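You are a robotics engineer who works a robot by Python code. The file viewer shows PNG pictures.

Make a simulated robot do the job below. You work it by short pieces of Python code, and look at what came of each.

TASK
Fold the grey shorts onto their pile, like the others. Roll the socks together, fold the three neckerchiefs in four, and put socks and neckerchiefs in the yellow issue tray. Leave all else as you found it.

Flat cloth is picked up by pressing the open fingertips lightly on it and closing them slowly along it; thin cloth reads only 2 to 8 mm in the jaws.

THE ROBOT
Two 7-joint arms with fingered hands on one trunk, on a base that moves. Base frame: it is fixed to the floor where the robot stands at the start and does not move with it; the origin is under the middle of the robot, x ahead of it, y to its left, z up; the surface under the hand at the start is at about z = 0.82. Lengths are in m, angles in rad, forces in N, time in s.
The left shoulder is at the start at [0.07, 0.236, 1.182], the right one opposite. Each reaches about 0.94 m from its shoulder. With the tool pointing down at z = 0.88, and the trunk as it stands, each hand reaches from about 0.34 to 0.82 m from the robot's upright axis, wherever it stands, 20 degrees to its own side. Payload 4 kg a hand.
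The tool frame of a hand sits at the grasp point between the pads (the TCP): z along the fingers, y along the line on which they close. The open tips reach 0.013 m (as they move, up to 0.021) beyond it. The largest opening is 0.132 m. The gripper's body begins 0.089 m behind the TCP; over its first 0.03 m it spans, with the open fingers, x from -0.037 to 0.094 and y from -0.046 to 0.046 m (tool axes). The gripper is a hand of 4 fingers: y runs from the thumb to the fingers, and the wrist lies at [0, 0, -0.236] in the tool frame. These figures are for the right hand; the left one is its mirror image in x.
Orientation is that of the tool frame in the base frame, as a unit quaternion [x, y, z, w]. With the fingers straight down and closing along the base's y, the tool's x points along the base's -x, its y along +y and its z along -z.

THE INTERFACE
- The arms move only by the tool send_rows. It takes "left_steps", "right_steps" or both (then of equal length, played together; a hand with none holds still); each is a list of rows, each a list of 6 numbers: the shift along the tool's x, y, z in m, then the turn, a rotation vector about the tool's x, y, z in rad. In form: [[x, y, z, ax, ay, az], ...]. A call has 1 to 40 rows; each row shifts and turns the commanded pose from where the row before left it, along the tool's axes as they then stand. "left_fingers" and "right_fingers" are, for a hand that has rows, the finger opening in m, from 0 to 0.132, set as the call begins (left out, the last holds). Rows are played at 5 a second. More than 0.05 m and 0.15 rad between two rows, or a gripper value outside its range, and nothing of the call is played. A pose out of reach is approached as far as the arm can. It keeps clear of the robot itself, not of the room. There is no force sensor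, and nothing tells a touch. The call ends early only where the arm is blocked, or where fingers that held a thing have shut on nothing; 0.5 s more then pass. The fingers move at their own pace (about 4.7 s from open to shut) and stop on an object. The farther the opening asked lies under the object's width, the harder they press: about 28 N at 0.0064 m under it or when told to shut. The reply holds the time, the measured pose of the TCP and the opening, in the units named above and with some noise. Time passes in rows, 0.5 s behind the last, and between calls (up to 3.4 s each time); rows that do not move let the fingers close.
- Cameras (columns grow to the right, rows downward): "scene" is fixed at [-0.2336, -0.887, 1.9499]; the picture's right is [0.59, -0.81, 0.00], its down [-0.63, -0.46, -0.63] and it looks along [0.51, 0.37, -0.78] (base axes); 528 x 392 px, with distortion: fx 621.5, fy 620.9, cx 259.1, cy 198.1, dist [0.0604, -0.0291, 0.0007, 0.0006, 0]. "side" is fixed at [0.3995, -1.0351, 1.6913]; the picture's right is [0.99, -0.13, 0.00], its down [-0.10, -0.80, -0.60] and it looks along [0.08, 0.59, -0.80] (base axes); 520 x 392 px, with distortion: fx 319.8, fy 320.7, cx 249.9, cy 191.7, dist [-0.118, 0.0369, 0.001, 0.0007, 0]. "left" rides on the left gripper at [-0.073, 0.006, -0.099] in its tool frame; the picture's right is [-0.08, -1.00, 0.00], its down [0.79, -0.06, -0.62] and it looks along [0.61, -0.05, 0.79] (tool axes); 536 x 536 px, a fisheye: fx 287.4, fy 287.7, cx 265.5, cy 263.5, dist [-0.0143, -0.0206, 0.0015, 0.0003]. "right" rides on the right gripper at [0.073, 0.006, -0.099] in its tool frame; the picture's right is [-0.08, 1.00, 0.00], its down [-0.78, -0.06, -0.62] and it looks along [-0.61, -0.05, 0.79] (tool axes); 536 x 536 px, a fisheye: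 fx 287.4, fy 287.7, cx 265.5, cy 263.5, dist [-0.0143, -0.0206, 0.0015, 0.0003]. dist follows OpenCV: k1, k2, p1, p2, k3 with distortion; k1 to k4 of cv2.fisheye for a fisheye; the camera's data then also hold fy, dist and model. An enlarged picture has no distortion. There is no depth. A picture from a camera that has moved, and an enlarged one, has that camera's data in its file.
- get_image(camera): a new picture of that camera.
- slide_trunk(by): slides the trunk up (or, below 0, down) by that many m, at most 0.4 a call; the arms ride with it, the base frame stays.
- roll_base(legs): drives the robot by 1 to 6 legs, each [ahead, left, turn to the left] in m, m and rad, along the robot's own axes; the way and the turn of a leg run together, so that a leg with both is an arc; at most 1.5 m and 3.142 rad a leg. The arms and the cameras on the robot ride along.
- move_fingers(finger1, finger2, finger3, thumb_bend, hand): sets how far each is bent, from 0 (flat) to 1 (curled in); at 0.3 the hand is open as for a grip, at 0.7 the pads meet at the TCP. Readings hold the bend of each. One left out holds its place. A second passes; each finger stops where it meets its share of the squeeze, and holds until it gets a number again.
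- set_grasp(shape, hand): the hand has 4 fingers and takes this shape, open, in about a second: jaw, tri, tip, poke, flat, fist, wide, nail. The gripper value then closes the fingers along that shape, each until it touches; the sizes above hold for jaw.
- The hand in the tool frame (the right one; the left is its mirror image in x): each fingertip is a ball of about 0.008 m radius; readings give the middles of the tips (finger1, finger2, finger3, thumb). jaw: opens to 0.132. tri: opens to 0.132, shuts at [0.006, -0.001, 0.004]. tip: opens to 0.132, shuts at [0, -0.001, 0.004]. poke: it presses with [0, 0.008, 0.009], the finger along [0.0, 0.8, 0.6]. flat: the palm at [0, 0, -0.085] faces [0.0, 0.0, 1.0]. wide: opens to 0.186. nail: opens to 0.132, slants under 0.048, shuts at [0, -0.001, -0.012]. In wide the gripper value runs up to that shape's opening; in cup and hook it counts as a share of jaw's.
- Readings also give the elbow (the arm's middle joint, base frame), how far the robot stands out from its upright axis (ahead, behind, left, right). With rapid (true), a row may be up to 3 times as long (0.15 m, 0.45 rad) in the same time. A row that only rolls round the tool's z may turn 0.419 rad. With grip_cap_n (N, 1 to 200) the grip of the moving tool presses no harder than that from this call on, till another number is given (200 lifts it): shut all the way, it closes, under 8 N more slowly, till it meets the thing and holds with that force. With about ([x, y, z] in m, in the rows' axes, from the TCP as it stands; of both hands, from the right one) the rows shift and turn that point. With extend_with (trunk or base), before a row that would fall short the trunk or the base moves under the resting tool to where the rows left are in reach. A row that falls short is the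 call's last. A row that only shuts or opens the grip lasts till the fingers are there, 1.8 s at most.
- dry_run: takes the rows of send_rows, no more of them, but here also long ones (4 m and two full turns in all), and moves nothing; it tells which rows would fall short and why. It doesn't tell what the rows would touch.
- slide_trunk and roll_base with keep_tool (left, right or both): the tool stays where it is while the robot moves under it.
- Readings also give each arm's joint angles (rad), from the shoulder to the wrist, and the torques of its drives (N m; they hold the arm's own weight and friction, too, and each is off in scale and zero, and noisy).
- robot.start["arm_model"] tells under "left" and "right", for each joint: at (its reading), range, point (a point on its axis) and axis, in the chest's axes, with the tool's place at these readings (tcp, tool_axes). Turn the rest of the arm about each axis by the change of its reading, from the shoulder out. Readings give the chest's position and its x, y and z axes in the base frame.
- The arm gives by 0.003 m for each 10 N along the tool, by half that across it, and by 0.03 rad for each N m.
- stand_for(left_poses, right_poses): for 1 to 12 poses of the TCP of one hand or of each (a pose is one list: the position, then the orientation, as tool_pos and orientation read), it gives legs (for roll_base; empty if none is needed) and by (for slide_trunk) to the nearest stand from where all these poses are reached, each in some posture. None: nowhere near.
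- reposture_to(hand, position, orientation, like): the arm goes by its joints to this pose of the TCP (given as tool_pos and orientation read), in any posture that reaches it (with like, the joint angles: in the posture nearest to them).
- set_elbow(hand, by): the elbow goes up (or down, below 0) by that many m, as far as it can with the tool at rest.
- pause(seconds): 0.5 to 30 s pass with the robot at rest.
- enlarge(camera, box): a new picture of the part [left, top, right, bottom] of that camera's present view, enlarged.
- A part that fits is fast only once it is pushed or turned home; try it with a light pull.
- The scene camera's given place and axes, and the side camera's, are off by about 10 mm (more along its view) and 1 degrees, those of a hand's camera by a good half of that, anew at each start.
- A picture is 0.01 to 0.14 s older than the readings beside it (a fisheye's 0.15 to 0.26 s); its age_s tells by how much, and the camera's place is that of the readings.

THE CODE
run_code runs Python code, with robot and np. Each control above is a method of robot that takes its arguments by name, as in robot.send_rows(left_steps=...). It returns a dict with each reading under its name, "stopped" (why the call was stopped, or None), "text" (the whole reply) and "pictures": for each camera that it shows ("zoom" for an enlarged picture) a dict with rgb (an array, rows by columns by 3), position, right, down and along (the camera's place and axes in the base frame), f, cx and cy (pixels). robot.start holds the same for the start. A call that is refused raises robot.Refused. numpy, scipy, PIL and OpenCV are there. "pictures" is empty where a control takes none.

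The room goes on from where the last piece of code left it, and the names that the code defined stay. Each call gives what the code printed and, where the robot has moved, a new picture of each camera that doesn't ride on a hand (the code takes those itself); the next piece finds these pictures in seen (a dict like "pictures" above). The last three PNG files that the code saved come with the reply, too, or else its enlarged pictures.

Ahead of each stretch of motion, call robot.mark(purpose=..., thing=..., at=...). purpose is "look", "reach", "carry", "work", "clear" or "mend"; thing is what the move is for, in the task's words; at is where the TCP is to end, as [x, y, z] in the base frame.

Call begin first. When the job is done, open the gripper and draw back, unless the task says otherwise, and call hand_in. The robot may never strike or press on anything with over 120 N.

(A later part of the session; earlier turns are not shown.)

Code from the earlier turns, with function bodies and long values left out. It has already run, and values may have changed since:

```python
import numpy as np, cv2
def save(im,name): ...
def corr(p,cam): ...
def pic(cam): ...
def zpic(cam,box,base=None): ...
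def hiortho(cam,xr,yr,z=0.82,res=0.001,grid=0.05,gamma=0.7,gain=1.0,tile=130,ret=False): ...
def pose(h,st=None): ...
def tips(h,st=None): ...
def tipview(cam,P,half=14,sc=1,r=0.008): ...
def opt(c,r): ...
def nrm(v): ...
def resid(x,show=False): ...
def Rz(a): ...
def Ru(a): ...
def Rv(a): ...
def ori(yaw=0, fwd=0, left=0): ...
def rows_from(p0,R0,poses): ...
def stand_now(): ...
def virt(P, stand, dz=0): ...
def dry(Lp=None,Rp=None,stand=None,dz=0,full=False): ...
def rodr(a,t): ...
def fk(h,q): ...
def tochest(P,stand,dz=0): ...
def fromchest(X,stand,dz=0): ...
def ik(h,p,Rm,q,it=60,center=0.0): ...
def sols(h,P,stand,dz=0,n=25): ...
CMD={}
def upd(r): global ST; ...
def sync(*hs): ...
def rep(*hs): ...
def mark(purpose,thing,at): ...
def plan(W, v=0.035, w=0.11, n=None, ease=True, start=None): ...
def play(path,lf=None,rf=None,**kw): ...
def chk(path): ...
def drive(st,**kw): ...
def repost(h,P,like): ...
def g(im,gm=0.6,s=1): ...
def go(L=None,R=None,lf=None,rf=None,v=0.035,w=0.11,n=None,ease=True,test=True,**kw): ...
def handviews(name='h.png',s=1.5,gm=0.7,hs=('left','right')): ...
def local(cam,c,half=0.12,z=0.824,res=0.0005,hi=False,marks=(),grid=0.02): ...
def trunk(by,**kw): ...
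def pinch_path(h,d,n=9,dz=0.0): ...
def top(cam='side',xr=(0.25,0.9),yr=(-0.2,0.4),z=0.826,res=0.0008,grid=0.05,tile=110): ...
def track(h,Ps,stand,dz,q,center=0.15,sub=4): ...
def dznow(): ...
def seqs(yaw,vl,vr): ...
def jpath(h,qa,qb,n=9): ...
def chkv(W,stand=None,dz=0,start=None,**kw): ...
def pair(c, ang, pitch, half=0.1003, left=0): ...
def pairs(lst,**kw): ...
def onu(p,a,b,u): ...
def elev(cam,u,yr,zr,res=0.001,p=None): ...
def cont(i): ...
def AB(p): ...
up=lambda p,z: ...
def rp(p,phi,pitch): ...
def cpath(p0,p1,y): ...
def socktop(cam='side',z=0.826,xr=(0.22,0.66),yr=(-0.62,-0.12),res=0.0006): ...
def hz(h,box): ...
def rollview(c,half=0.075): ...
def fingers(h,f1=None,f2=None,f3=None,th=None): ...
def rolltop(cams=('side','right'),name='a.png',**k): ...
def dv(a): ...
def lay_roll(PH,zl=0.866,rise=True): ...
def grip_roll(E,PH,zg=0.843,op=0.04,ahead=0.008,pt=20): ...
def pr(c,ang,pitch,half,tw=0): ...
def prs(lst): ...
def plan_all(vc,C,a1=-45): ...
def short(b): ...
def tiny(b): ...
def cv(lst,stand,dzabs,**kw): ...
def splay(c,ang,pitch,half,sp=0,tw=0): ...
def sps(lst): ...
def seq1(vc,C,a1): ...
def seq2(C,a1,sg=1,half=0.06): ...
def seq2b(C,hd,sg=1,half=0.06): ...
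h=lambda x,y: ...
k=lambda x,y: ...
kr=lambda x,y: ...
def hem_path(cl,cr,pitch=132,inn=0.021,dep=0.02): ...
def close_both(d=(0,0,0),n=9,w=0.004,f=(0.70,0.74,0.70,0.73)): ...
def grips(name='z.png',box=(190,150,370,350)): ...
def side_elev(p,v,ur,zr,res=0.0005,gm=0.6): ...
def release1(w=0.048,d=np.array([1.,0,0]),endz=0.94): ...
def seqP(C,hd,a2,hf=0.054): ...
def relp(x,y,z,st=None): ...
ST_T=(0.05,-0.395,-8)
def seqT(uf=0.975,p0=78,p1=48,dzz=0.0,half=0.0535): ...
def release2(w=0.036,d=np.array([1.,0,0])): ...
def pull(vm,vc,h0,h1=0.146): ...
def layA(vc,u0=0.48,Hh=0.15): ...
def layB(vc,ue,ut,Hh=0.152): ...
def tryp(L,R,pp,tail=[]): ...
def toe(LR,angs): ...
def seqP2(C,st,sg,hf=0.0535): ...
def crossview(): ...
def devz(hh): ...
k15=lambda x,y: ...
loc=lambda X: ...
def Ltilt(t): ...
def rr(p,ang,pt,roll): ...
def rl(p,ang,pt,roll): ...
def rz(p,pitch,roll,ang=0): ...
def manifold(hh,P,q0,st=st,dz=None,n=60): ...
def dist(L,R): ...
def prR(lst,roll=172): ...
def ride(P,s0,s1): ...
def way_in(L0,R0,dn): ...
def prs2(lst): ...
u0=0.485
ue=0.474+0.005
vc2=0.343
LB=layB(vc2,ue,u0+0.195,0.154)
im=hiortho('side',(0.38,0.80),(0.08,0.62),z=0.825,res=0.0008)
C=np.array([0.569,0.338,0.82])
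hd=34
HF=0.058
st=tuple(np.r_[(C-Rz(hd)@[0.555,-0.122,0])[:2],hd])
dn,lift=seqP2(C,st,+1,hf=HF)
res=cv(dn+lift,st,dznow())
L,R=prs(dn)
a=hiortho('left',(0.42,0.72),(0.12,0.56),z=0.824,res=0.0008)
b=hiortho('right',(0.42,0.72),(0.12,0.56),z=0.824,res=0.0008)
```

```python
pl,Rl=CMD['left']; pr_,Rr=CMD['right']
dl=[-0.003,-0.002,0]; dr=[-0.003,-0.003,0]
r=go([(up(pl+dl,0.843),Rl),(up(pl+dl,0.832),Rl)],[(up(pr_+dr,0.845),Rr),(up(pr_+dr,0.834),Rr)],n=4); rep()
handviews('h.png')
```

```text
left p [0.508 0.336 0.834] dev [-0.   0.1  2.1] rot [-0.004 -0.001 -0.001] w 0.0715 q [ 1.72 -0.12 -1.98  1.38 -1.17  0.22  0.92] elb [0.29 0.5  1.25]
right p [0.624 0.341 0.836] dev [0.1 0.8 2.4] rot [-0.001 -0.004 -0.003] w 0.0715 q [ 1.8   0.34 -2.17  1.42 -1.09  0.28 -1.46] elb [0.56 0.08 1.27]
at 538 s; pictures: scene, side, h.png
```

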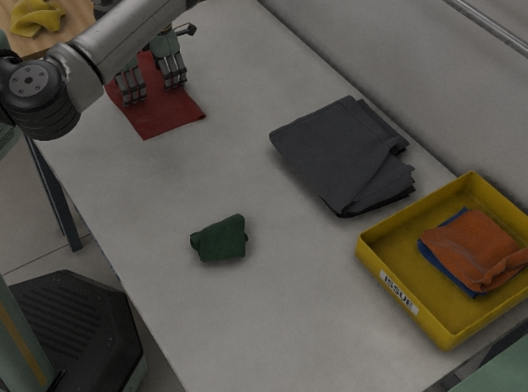

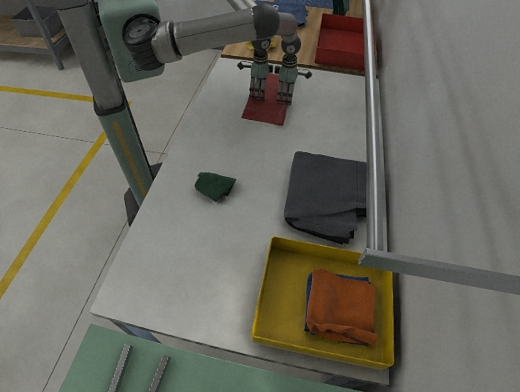

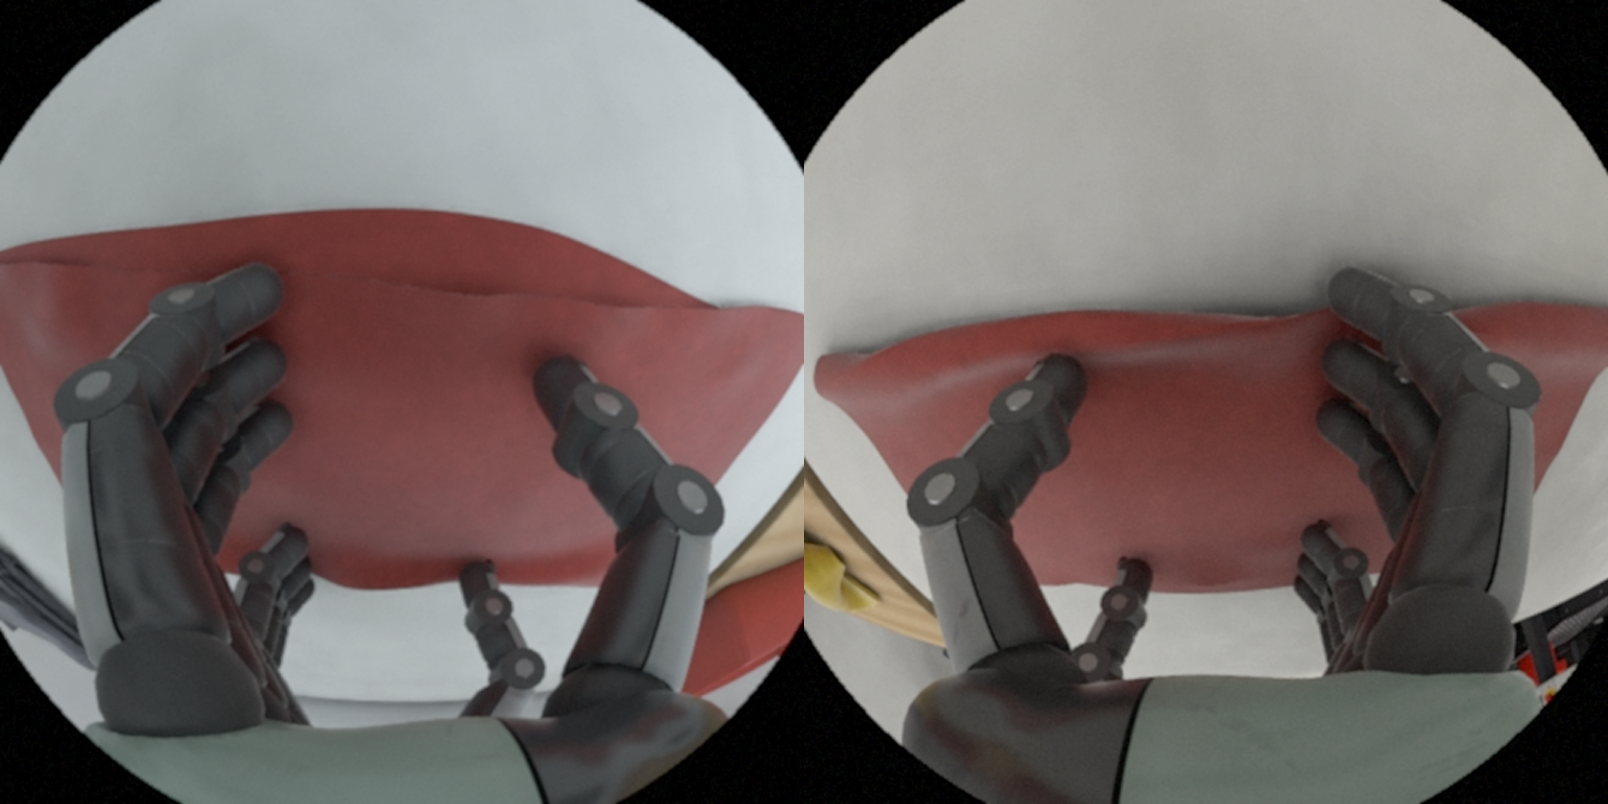

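```python
mark('work','red neckerchief',CMD['right'][0])
r=play({hh:pinch_path(hh,[0,0,0],n=5) for hh in('left','right')},0.028,0.028); rep()
handviews('h.png'); grips('z.png')
im=hiortho('side',(0.38,0.80),(0.08,0.62),z=0.825,res=0.0008); save(im,'a.png')
```

```text
left p [0.508 0.337 0.834] dev [0.3 0.7 1.7] rot [ 0.002 -0.002 -0.001] w 0.0121 q [ 1.72 -0.12 -1.98  1.37 -1.17  0.22  0.92] elb [0.29 0.5  1.25]
right p [0.624 0.341 0.836] dev [-0.4  0.8  1.7] rot [ 0.001 -0.004 -0.005] w 0.0135 q [ 1.8   0.34 -2.17  1.42 -1.08  0.28 -1.46] elb [0.56 0.08 1.27]
at 541 s; pictures: scene, side, h.png, z.png, a.png
```

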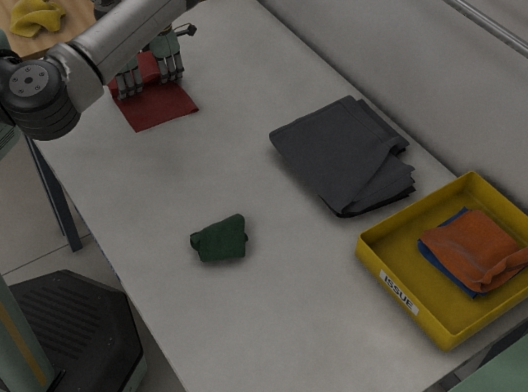

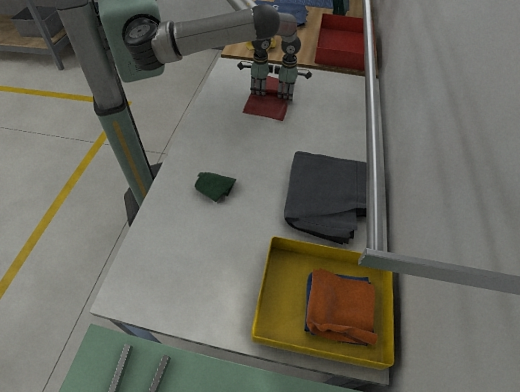

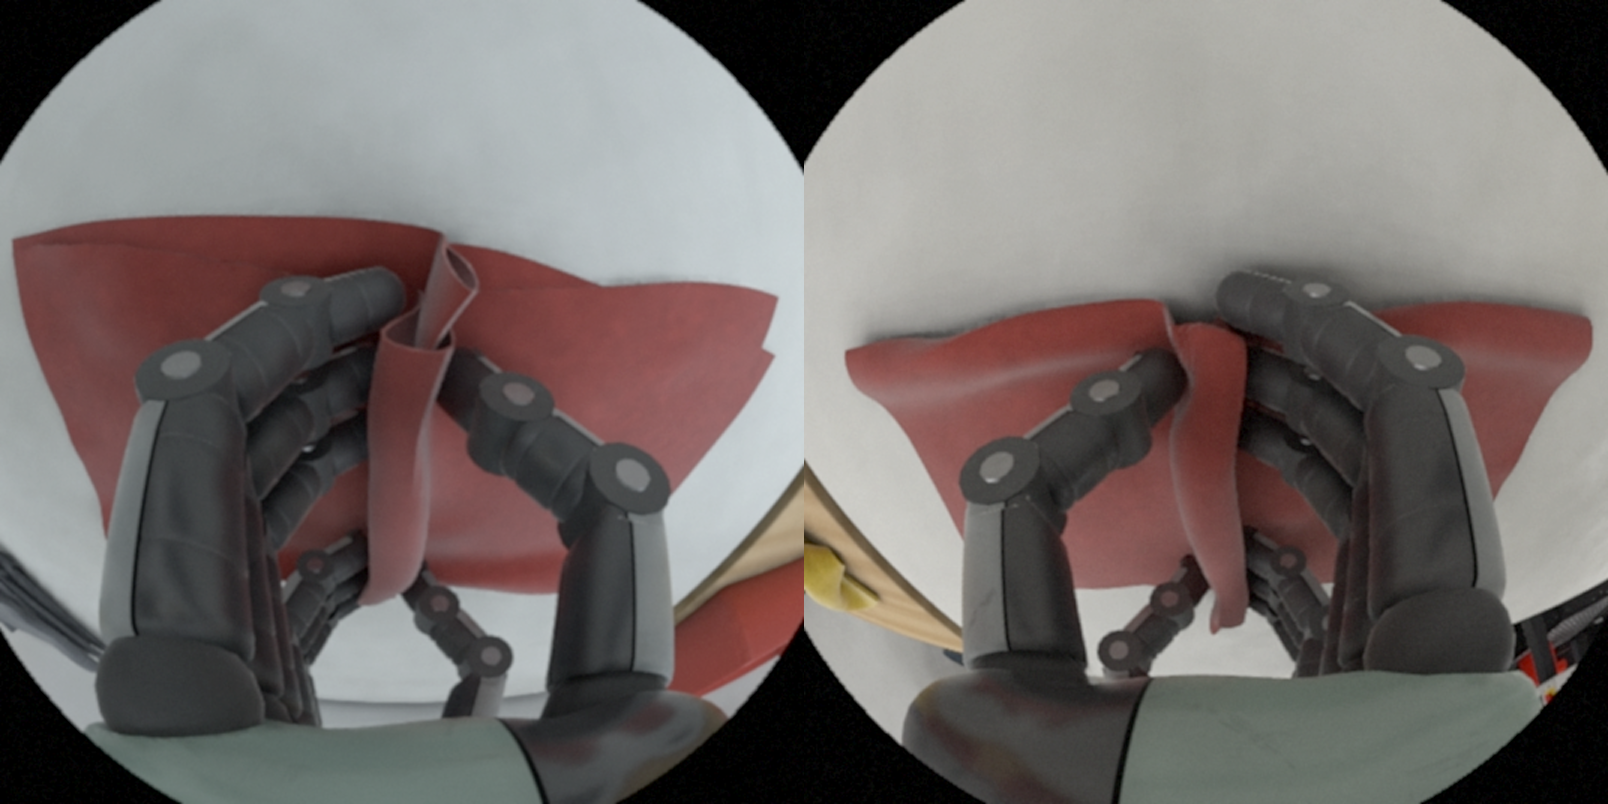

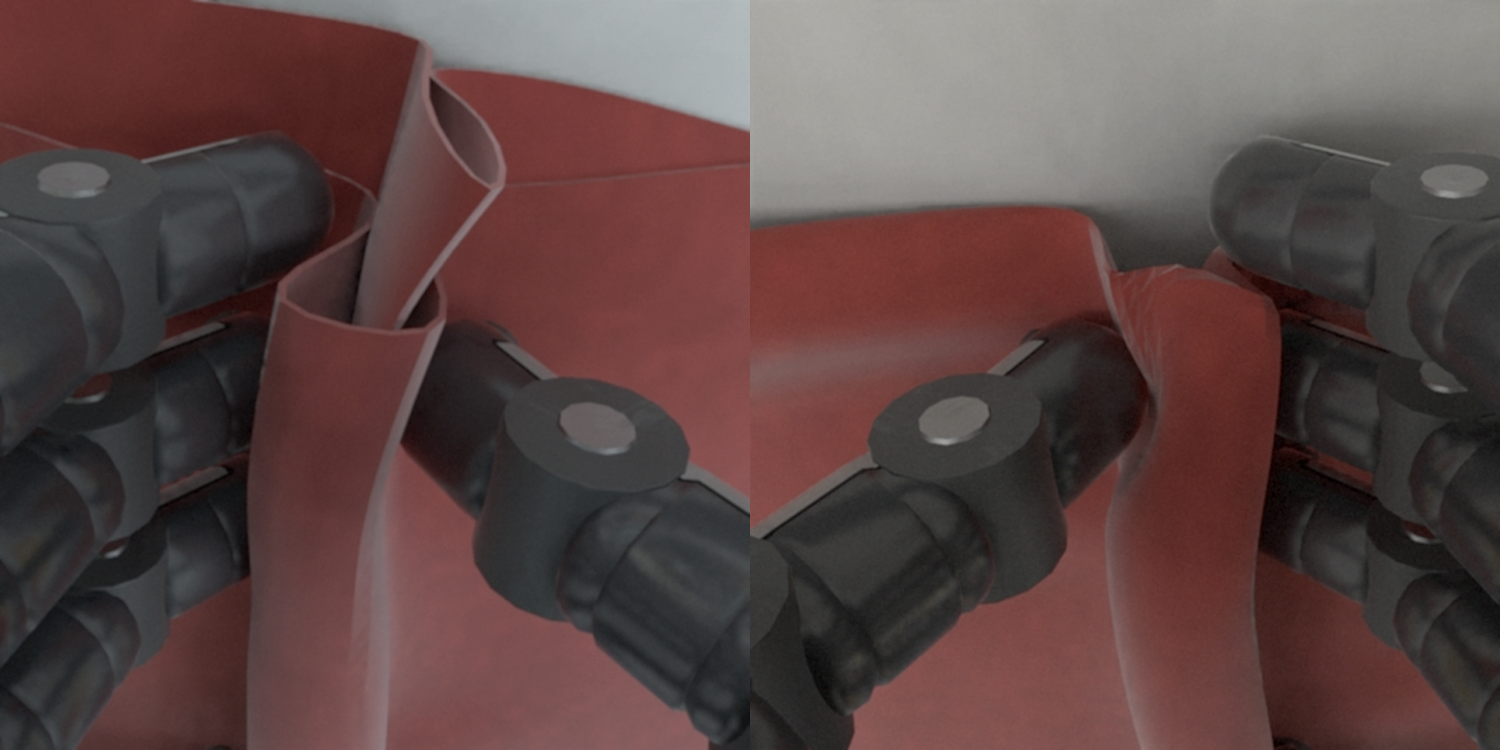

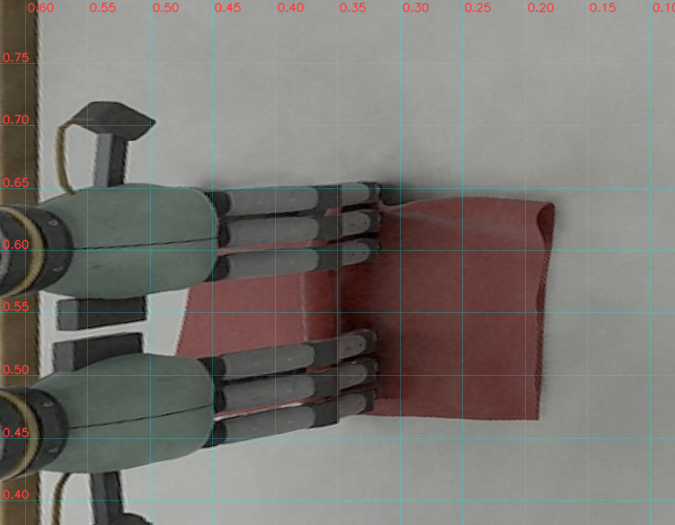

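```python
for hh in('left','right'): fingers(hh,0.695,0.735,0.695,0.725)
grips('z.png')
st_now=tuple(stand_now()); Cn=(CMD['left'][0]+CMD['right'][0])/2
off=(CMD['right'][0]-CMD['left'][0]); print(off); HF=off[0]/2; dR=np.array([0,off[1]/2,off[2]/2])
dn,lift=seqP2(Cn,st_now,+1,hf=HF)
mark('work','red neckerchief',up(CMD['right'][0],1.075))
L,R=prs2(lift)
r=go(L,R,v=0.024,w=0.10); rep(); handviews('h.png')
z=zpic('side',[170,0,330,150]); save(g(z['rgb'],0.7,1.5),'s.png')
```

```text
[0.116 0.004 0.002]
left p [0.492 0.508 1.074] dev [-0.5  0.1 -0.4] rot [ 0.    -0.001  0.003] w 0.0157 q [ 2.41  0.14 -2.14  2.07 -1.14 -0.18  0.41] elb [0.16 0.52 1.46]
right p [0.573 0.426 1.076] dev [-0.1  1.  -0.3] rot [-0.     0.001  0.001] w 0.0157 q [ 2.13  0.44 -1.86  2.05 -1.21 -0.36 -0.11] elb [0.53 0.03 1.37]
at 548 s; pictures: scene, side, z.png, h.png, s.png
```

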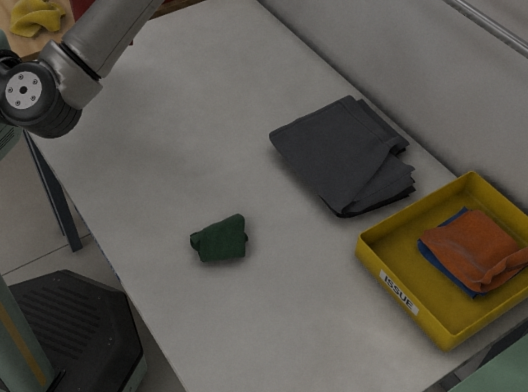

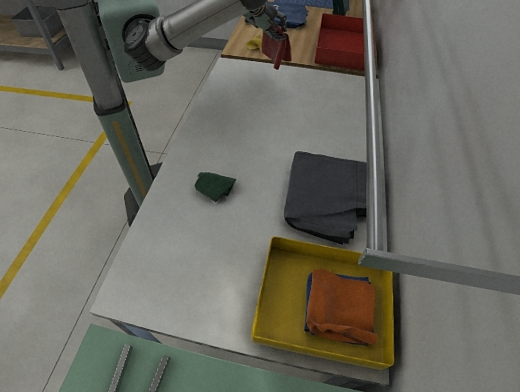

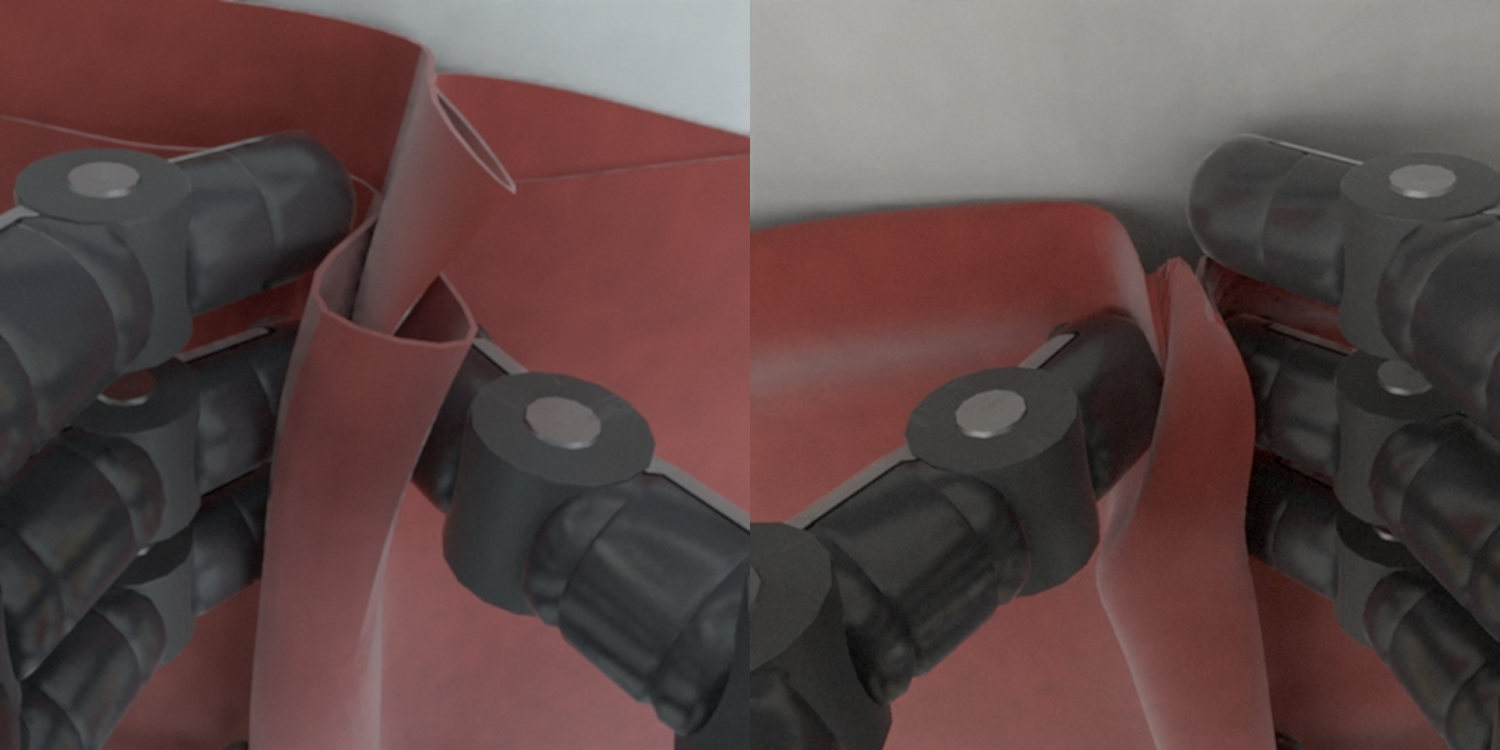

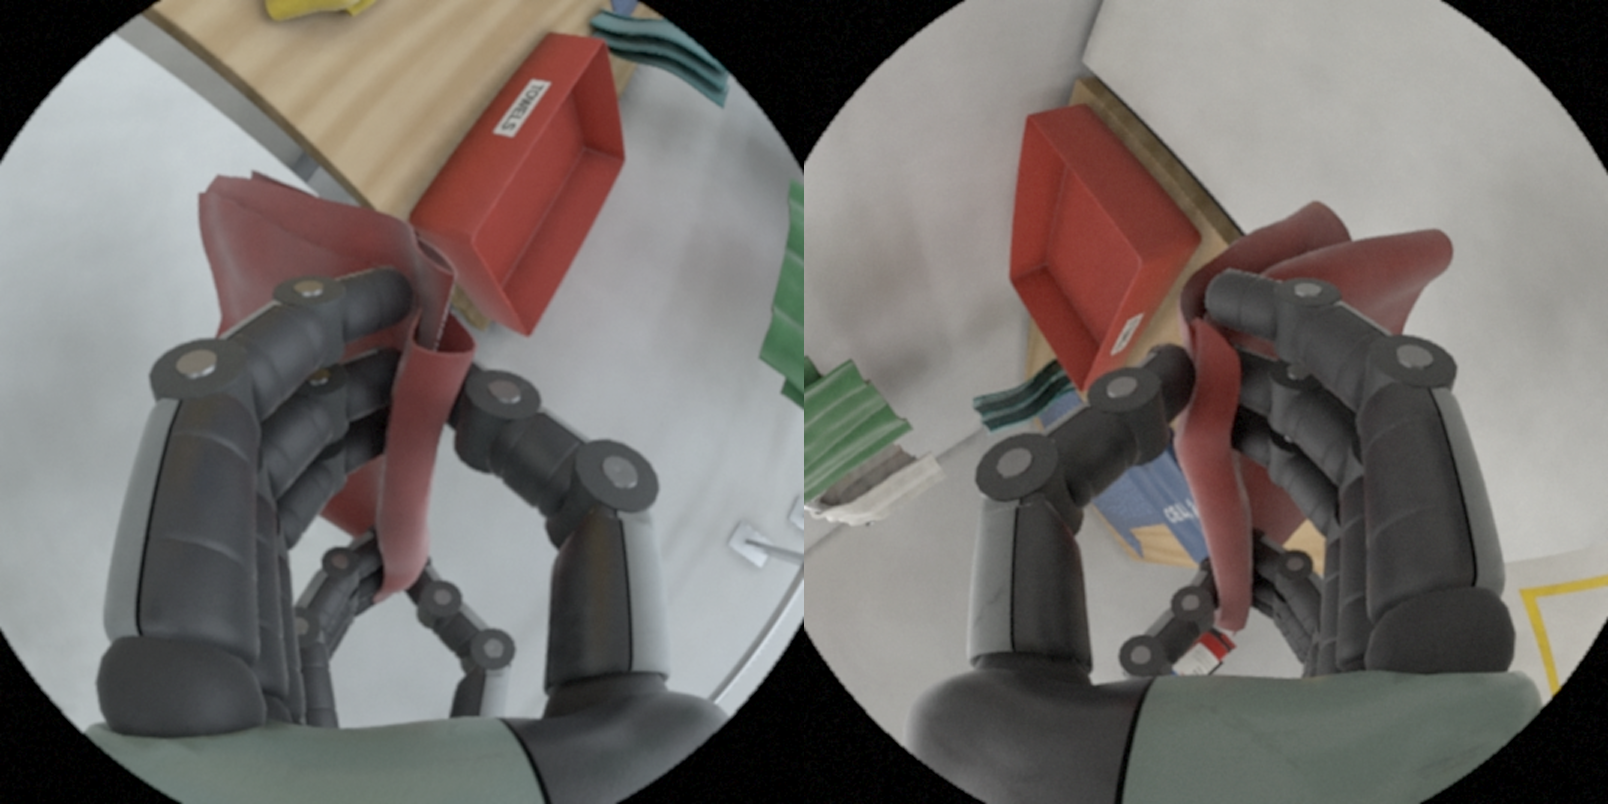

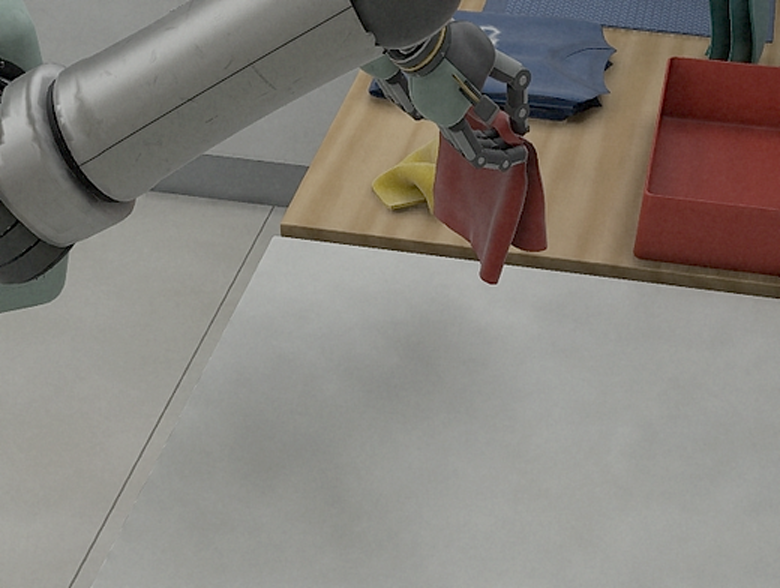

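```python
def legto(s0,st):
    d=Rz(-s0[2])@np.array([st[0]-s0[0],st[1]-s0[1],0]); a=np.radians(st[2]-s0[2])
    if abs(a)>1e-4:
        M=np.array([[np.sin(a),-(1-np.cos(a))],[1-np.cos(a),np.sin(a)]])/a; d=np.linalg.solve(M,d[:2])
    return [float(d[0]),float(d[1]),float(a)]
def drive2(*sts):
    s=[stand_now()]+list(sts)
    r=upd(robot.roll_base(legs=[legto(a,b) for a,b in zip(s[:-1],s[1:])])); sync(); print('stand',stand_now()); return r
vr=-0.512
mark('carry','red neckerchief',[0.846,vr-HF,0.88])
drive2((0.03,-0.135,13),ST_T)
A=[((0.80,vr+0.015,1.08),0,62,HF),((0.915,vr,1.06),0,75,HF),((0.935,vr,1.035),0,75,HF)]
L,R=prs2(A)
r=go(L,R,v=0.03,w=0.10); rep()
z=zpic('side',[290,200,420,370]); save(g(z['rgb'],0.7,1.5),'s.png')
pl_=pic('left'); pr_=pic('right')
a=side_elev(pr_,-0.59,(0.88,1.10),(0.82,1.08),res=0.0004); b=side_elev(pl_,-0.42,(0.88,1.10),(0.82,1.08),res=0.0004); c=side_elev(z,-0.59,(0.88,1.10),(0.82,1.08),res=0.0004)
save(np.hstack([b,a,c]),'e.png'); handviews('h.png')
```

```text
stand [ 0.05  -0.393 -7.99 ]
left p [ 0.933 -0.453  1.034] dev [ 0.4  0.6 -0.2] rot [ 0.006  0.    -0.001] w 0.0157 q [ 1.78  0.06 -2.19  1.11 -0.62 -0.79 -0.45] elb [ 0.5  -0.22  1.26]
right p [ 0.937 -0.567  1.036] dev [ 0.4  2.7 -0.4] rot [-0.004  0.     0.   ] w 0.0157 q [ 1.75  0.21 -2.19  1.15 -0.19 -0.6  -0.85] elb [ 0.42 -0.73  1.25]
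at 557 s; pictures: scene, side, s.png, e.png, h.png
```

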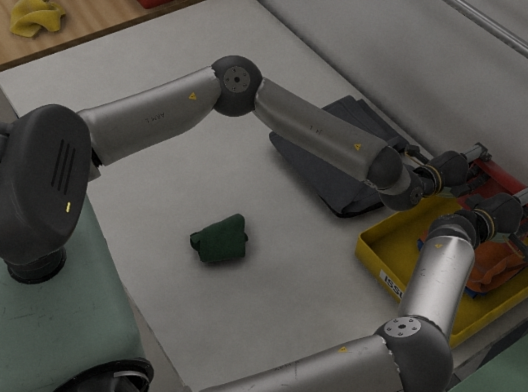

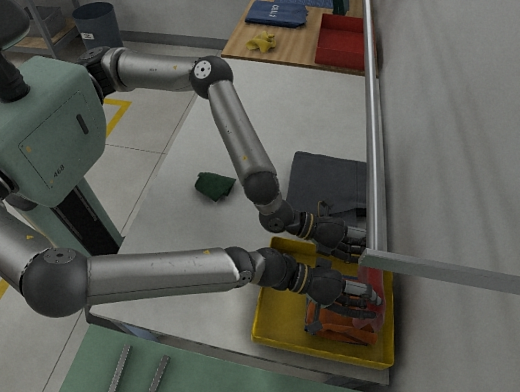

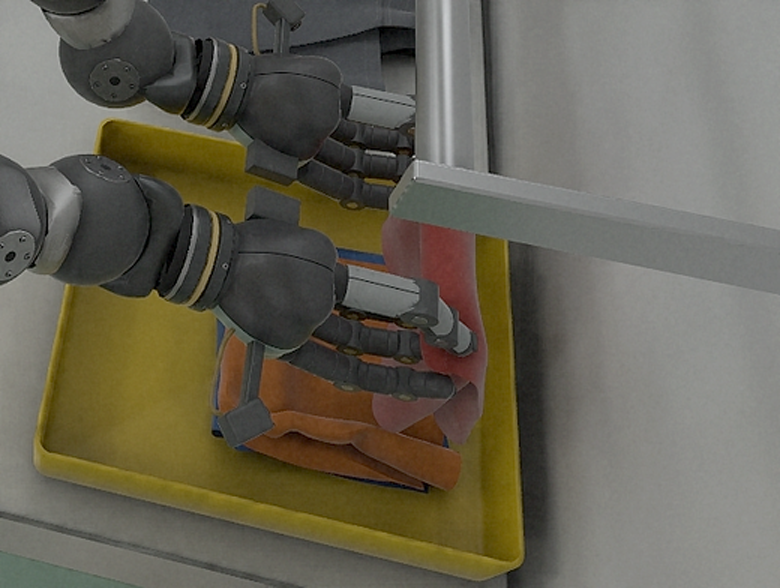

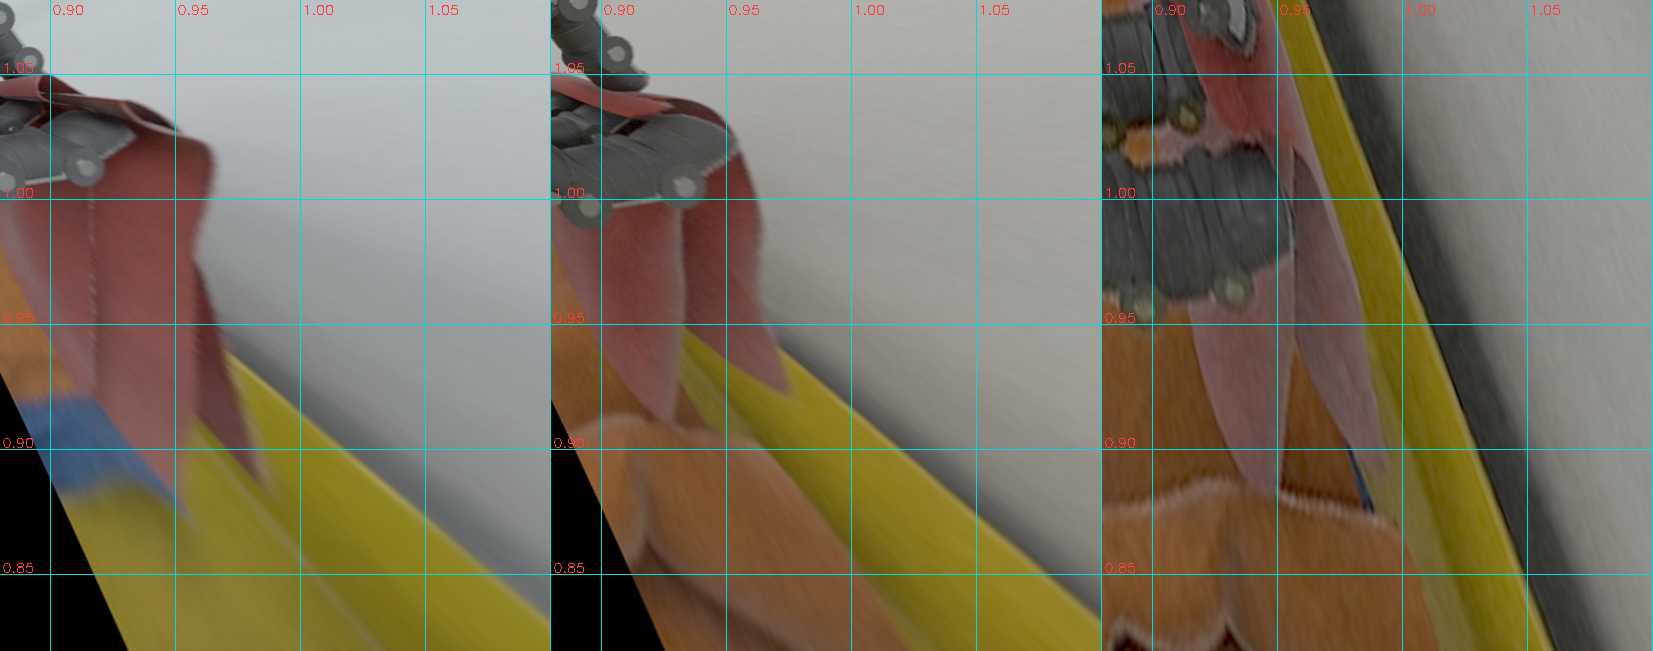

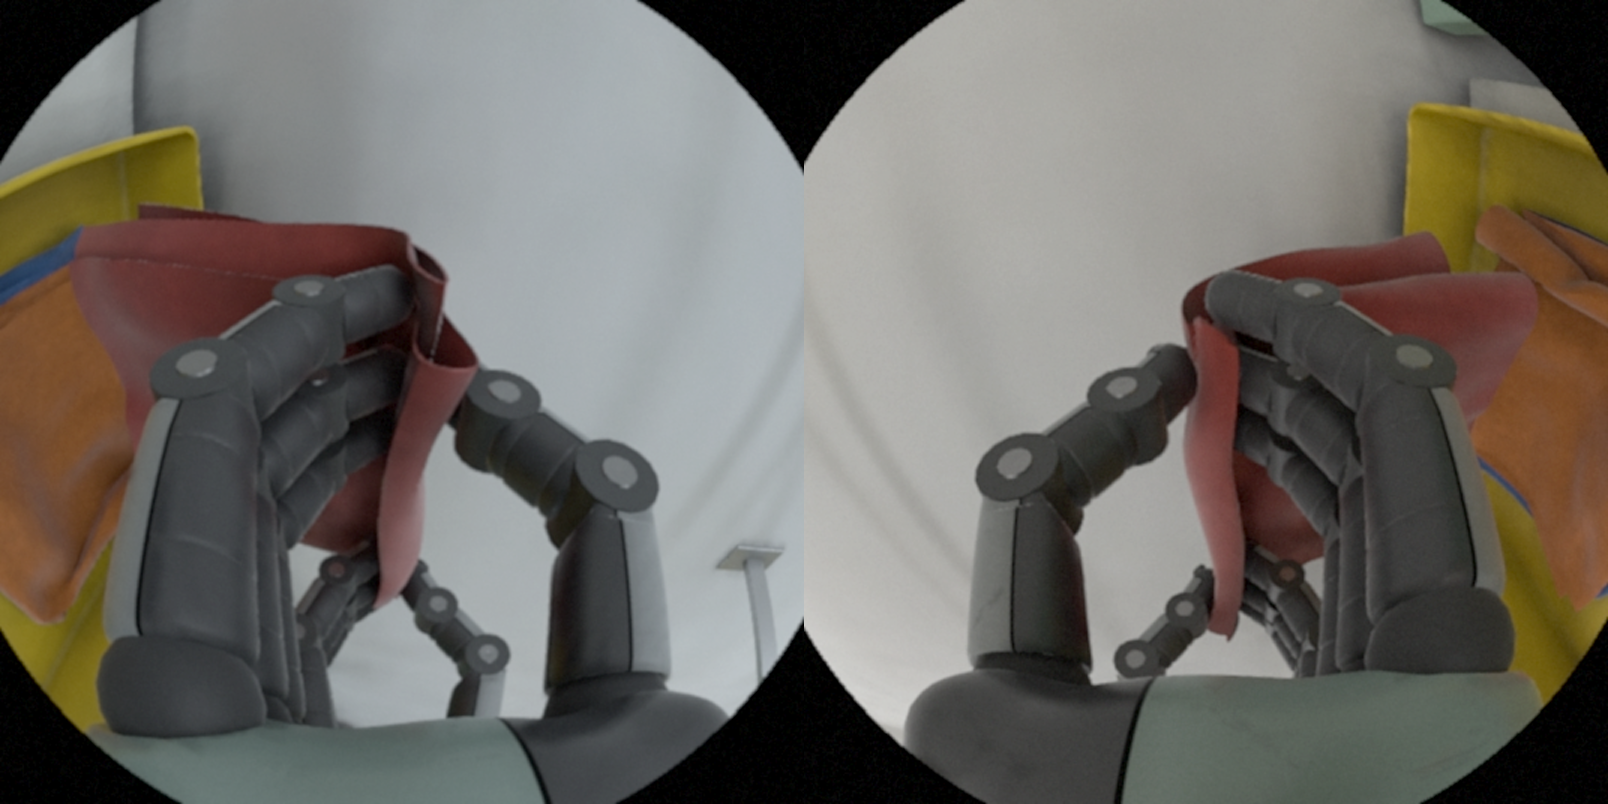

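```python
vr=-0.516
S1=[((0.952,vr,1.010),0,75,HF),((0.986,vr,1.001),0,76,HF)]
L,R=prs2(S1)
r=go(L,R,v=0.014,w=0.08); rep()
z=zpic('side',[290,200,420,370]); save(g(z['rgb'],0.7,1.5),'s.png')
pl_=pic('left'); pr_=pic('right')
a=side_elev(pr_,-0.585,(0.88,1.10),(0.80,1.06),res=0.0004); b=side_elev(pl_,-0.42,(0.88,1.10),(0.80,1.06),res=0.0004); c=side_elev(z,-0.585,(0.88,1.10),(0.80,1.06),res=0.0004)
save(np.hstack([b,a,c]),'e.png')
```

```text
left p [ 0.986 -0.457  1.   ] dev [ 1.5  0.7 -0.1] rot [-0.004  0.003 -0.001] w 0.0157 q [ 1.61 -0.04 -2.22  0.73 -0.43 -0.65 -0.62] elb [ 0.49 -0.26  1.2 ]
right p [ 0.989 -0.571  1.002] dev [0.9 3.5 0.4] rot [-0.006  0.002  0.004] w 0.0157 q [ 1.57  0.07 -2.16  0.73 -0.09 -0.42 -0.96] elb [ 0.44 -0.68  1.19]
at 560 s; pictures: scene, side, s.png, e.png
```

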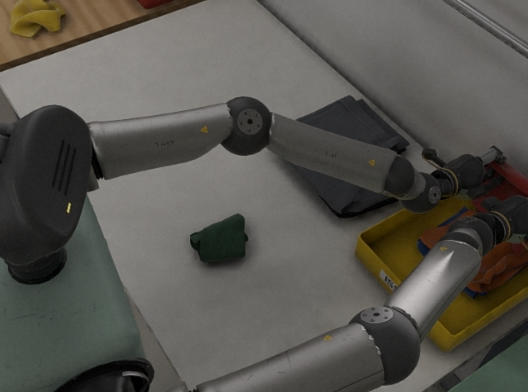

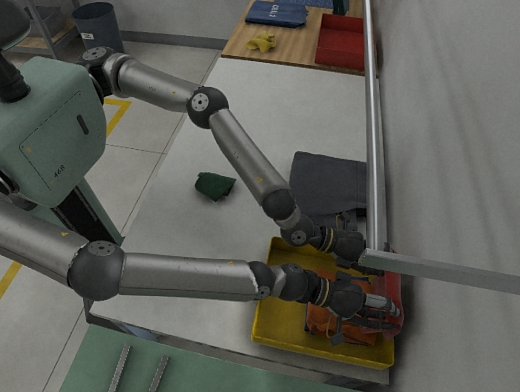

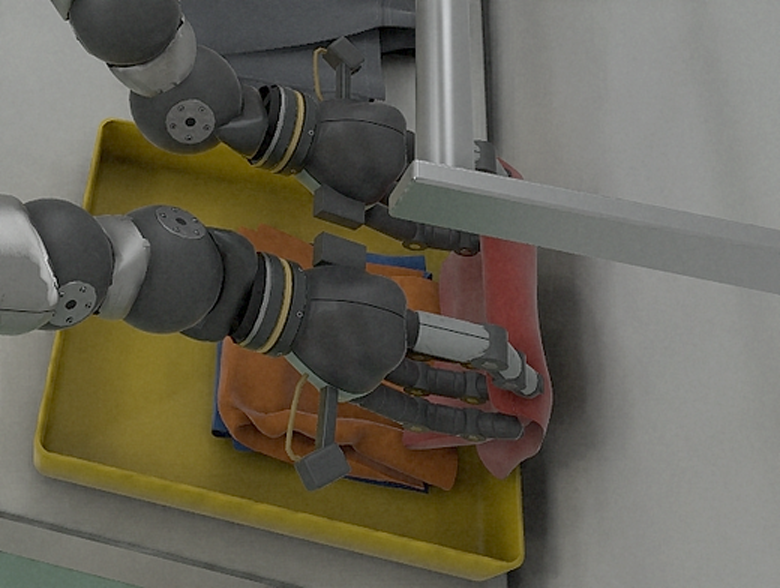

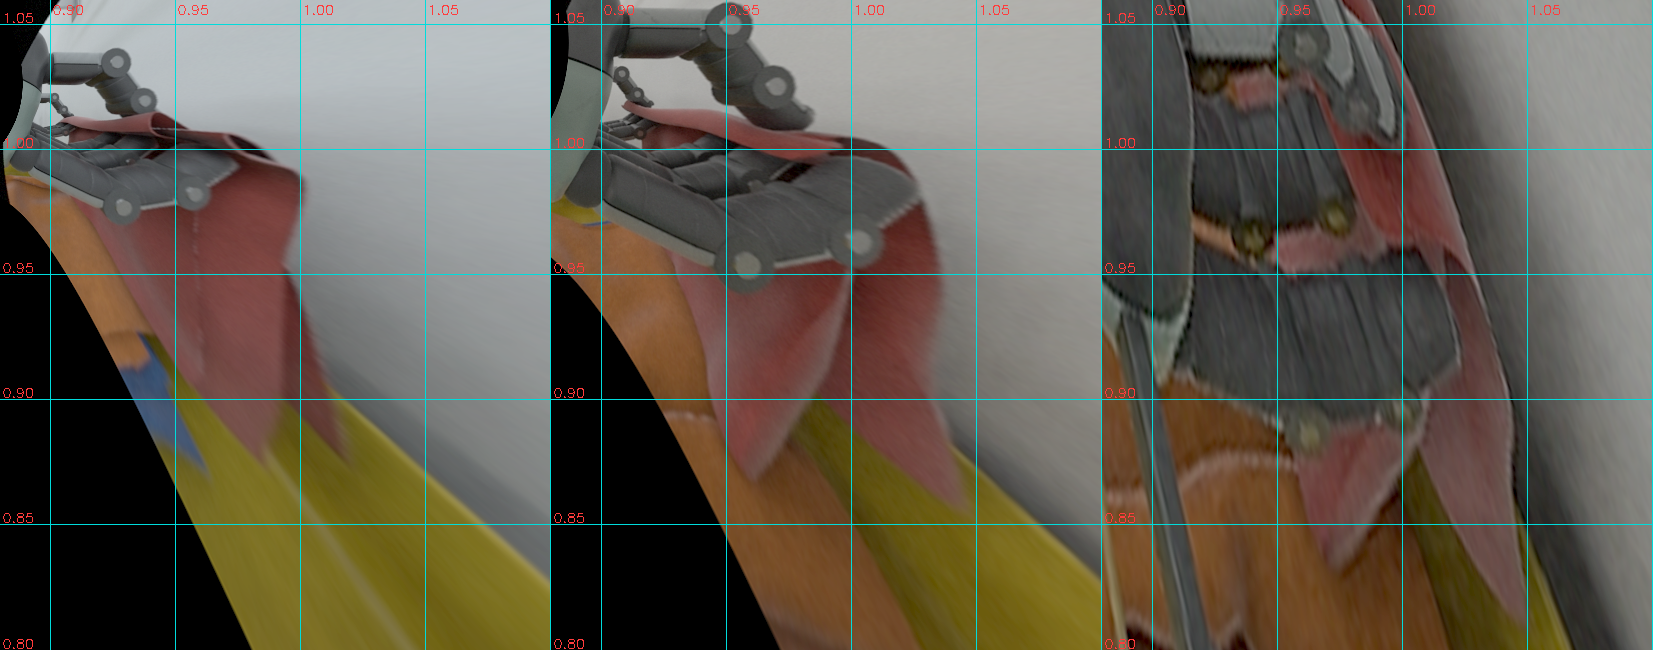

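```python
vr=-0.511
L,R=prs2([((0.982,vr,1.014),0,76,HF)])
r=go(L,R,n=3); rep()
z=zpic('side',[290,200,420,370]); save(g(z['rgb'],0.7,1.5),'s.png')
pl_=pic('left'); pr_=pic('right')
a=side_elev(pr_,-0.585,(0.88,1.10),(0.80,1.06),res=0.0004); b=side_elev(pl_,-0.415,(0.88,1.10),(0.80,1.06),res=0.0004); c=side_elev(z,-0.585,(0.88,1.10),(0.80,1.06),res=0.0004)
save(np.hstack([b,a,c]),'e.png')
```

```text
left p [ 0.981 -0.453  1.013] dev [ 1.2  0.5 -0.2] rot [-0.002  0.004 -0.002] w 0.0157 q [ 1.64  0.   -2.18  0.81 -0.44 -0.69 -0.65] elb [ 0.5  -0.24  1.22]
right p [ 0.985 -0.566  1.015] dev [ 1.4  3.2 -0.3] rot [-0.007  0.003  0.003] w 0.0157 q [ 1.6   0.08 -2.15  0.78 -0.12 -0.44 -0.96] elb [ 0.44 -0.69  1.2 ]
at 562 s; pictures: scene, side, s.png, e.png
```

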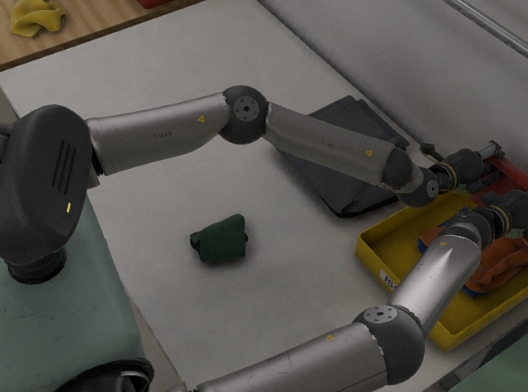

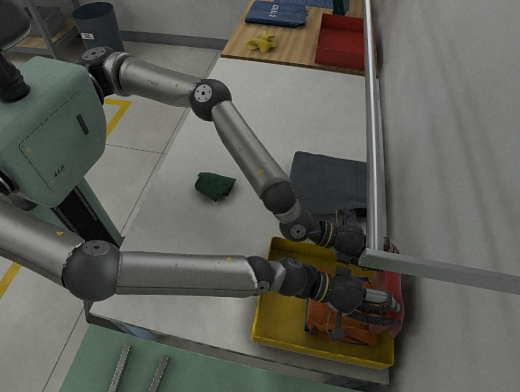

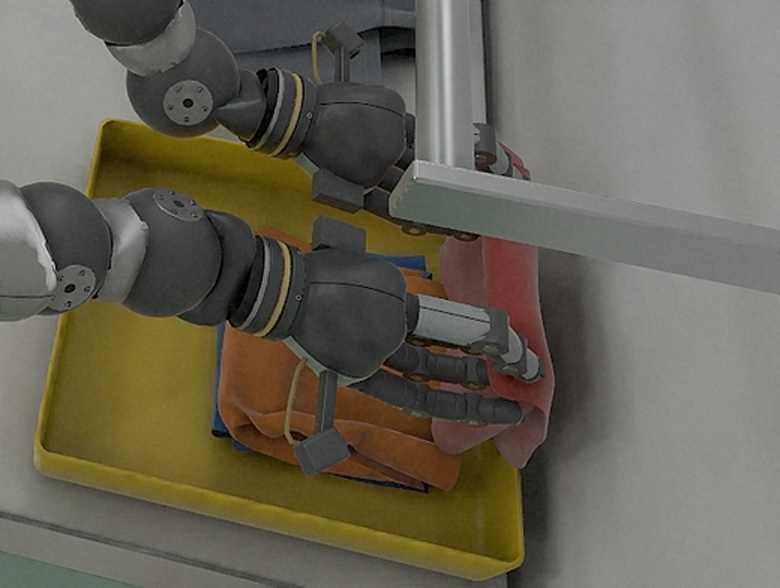

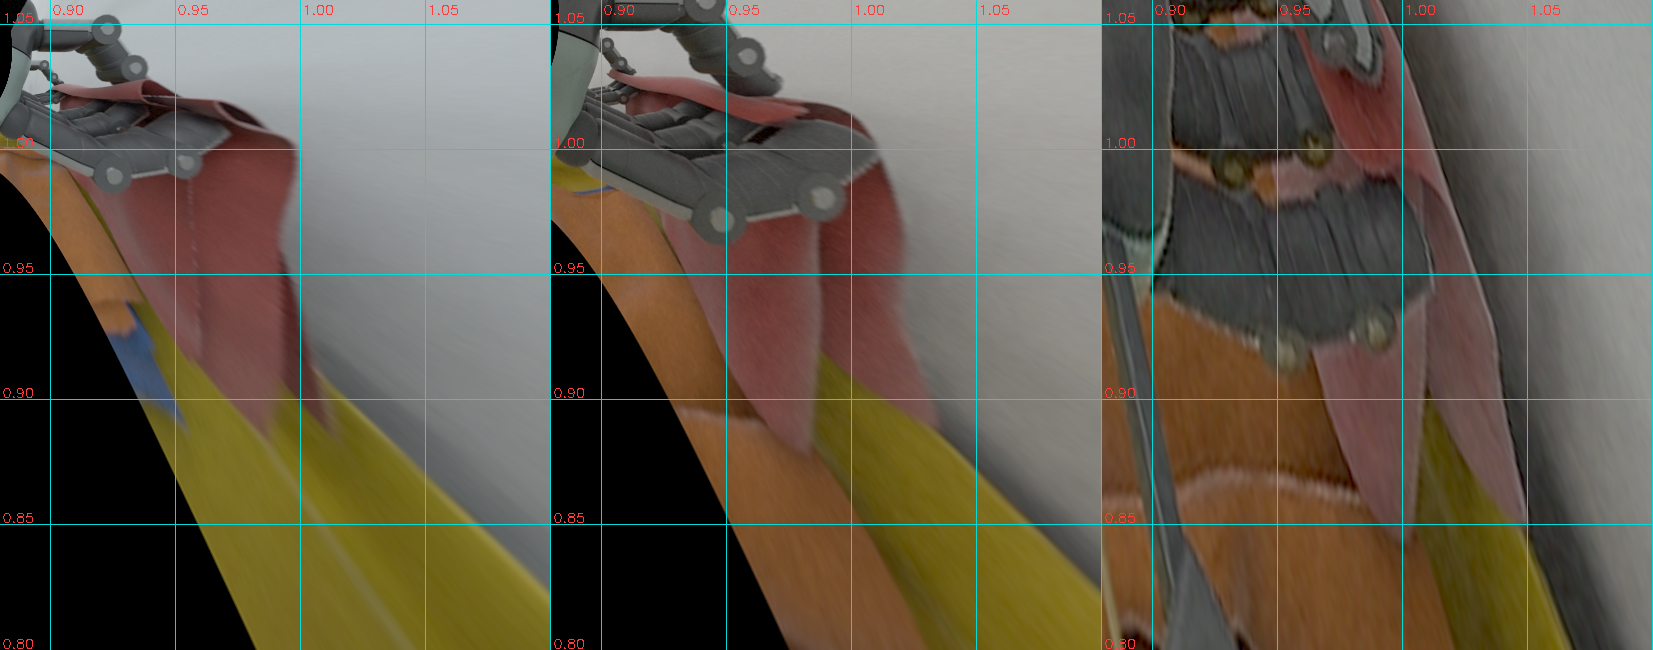

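```python
S2=[((0.977,vr,1.002),0,76,HF),((0.973,vr,0.984),0,76,HF),((0.943,vr,0.960),0,72,HF),((0.904,vr,0.925),0,63,HF),((0.872,vr,0.897),0,53,HF),((0.846,vr,0.881),0,47,HF)]
L,R=prs2(S2)
r=go(L,R,v=0.014,w=0.06); rep()
z=zpic('side',[290,240,400,360]); save(g(z['rgb'],0.7,1.5),'s.png')
handviews('h.png')
im=hiortho('side',(0.62,1.08),(-0.72,-0.30),z=0.85,res=0.0007); save(im,'a.png')
```

```text
left p [ 0.845 -0.452  0.88 ] dev [ 1.   1.2 -0. ] rot [-0.004  0.003  0.001] w 0.0157 q [ 1.59  0.13 -1.94  1.15 -0.9  -0.6  -0.47] elb [ 0.5 -0.2  1.2]
right p [ 0.849 -0.567  0.882] dev [0.6 2.2 0.2] rot [ 0.002 -0.003 -0.003] w 0.0155 q [ 1.63  0.26 -2.04  1.22 -0.61 -0.41 -0.78] elb [ 0.42 -0.75  1.21]
at 566 s; pictures: scene, side, s.png, h.png, a.png
```

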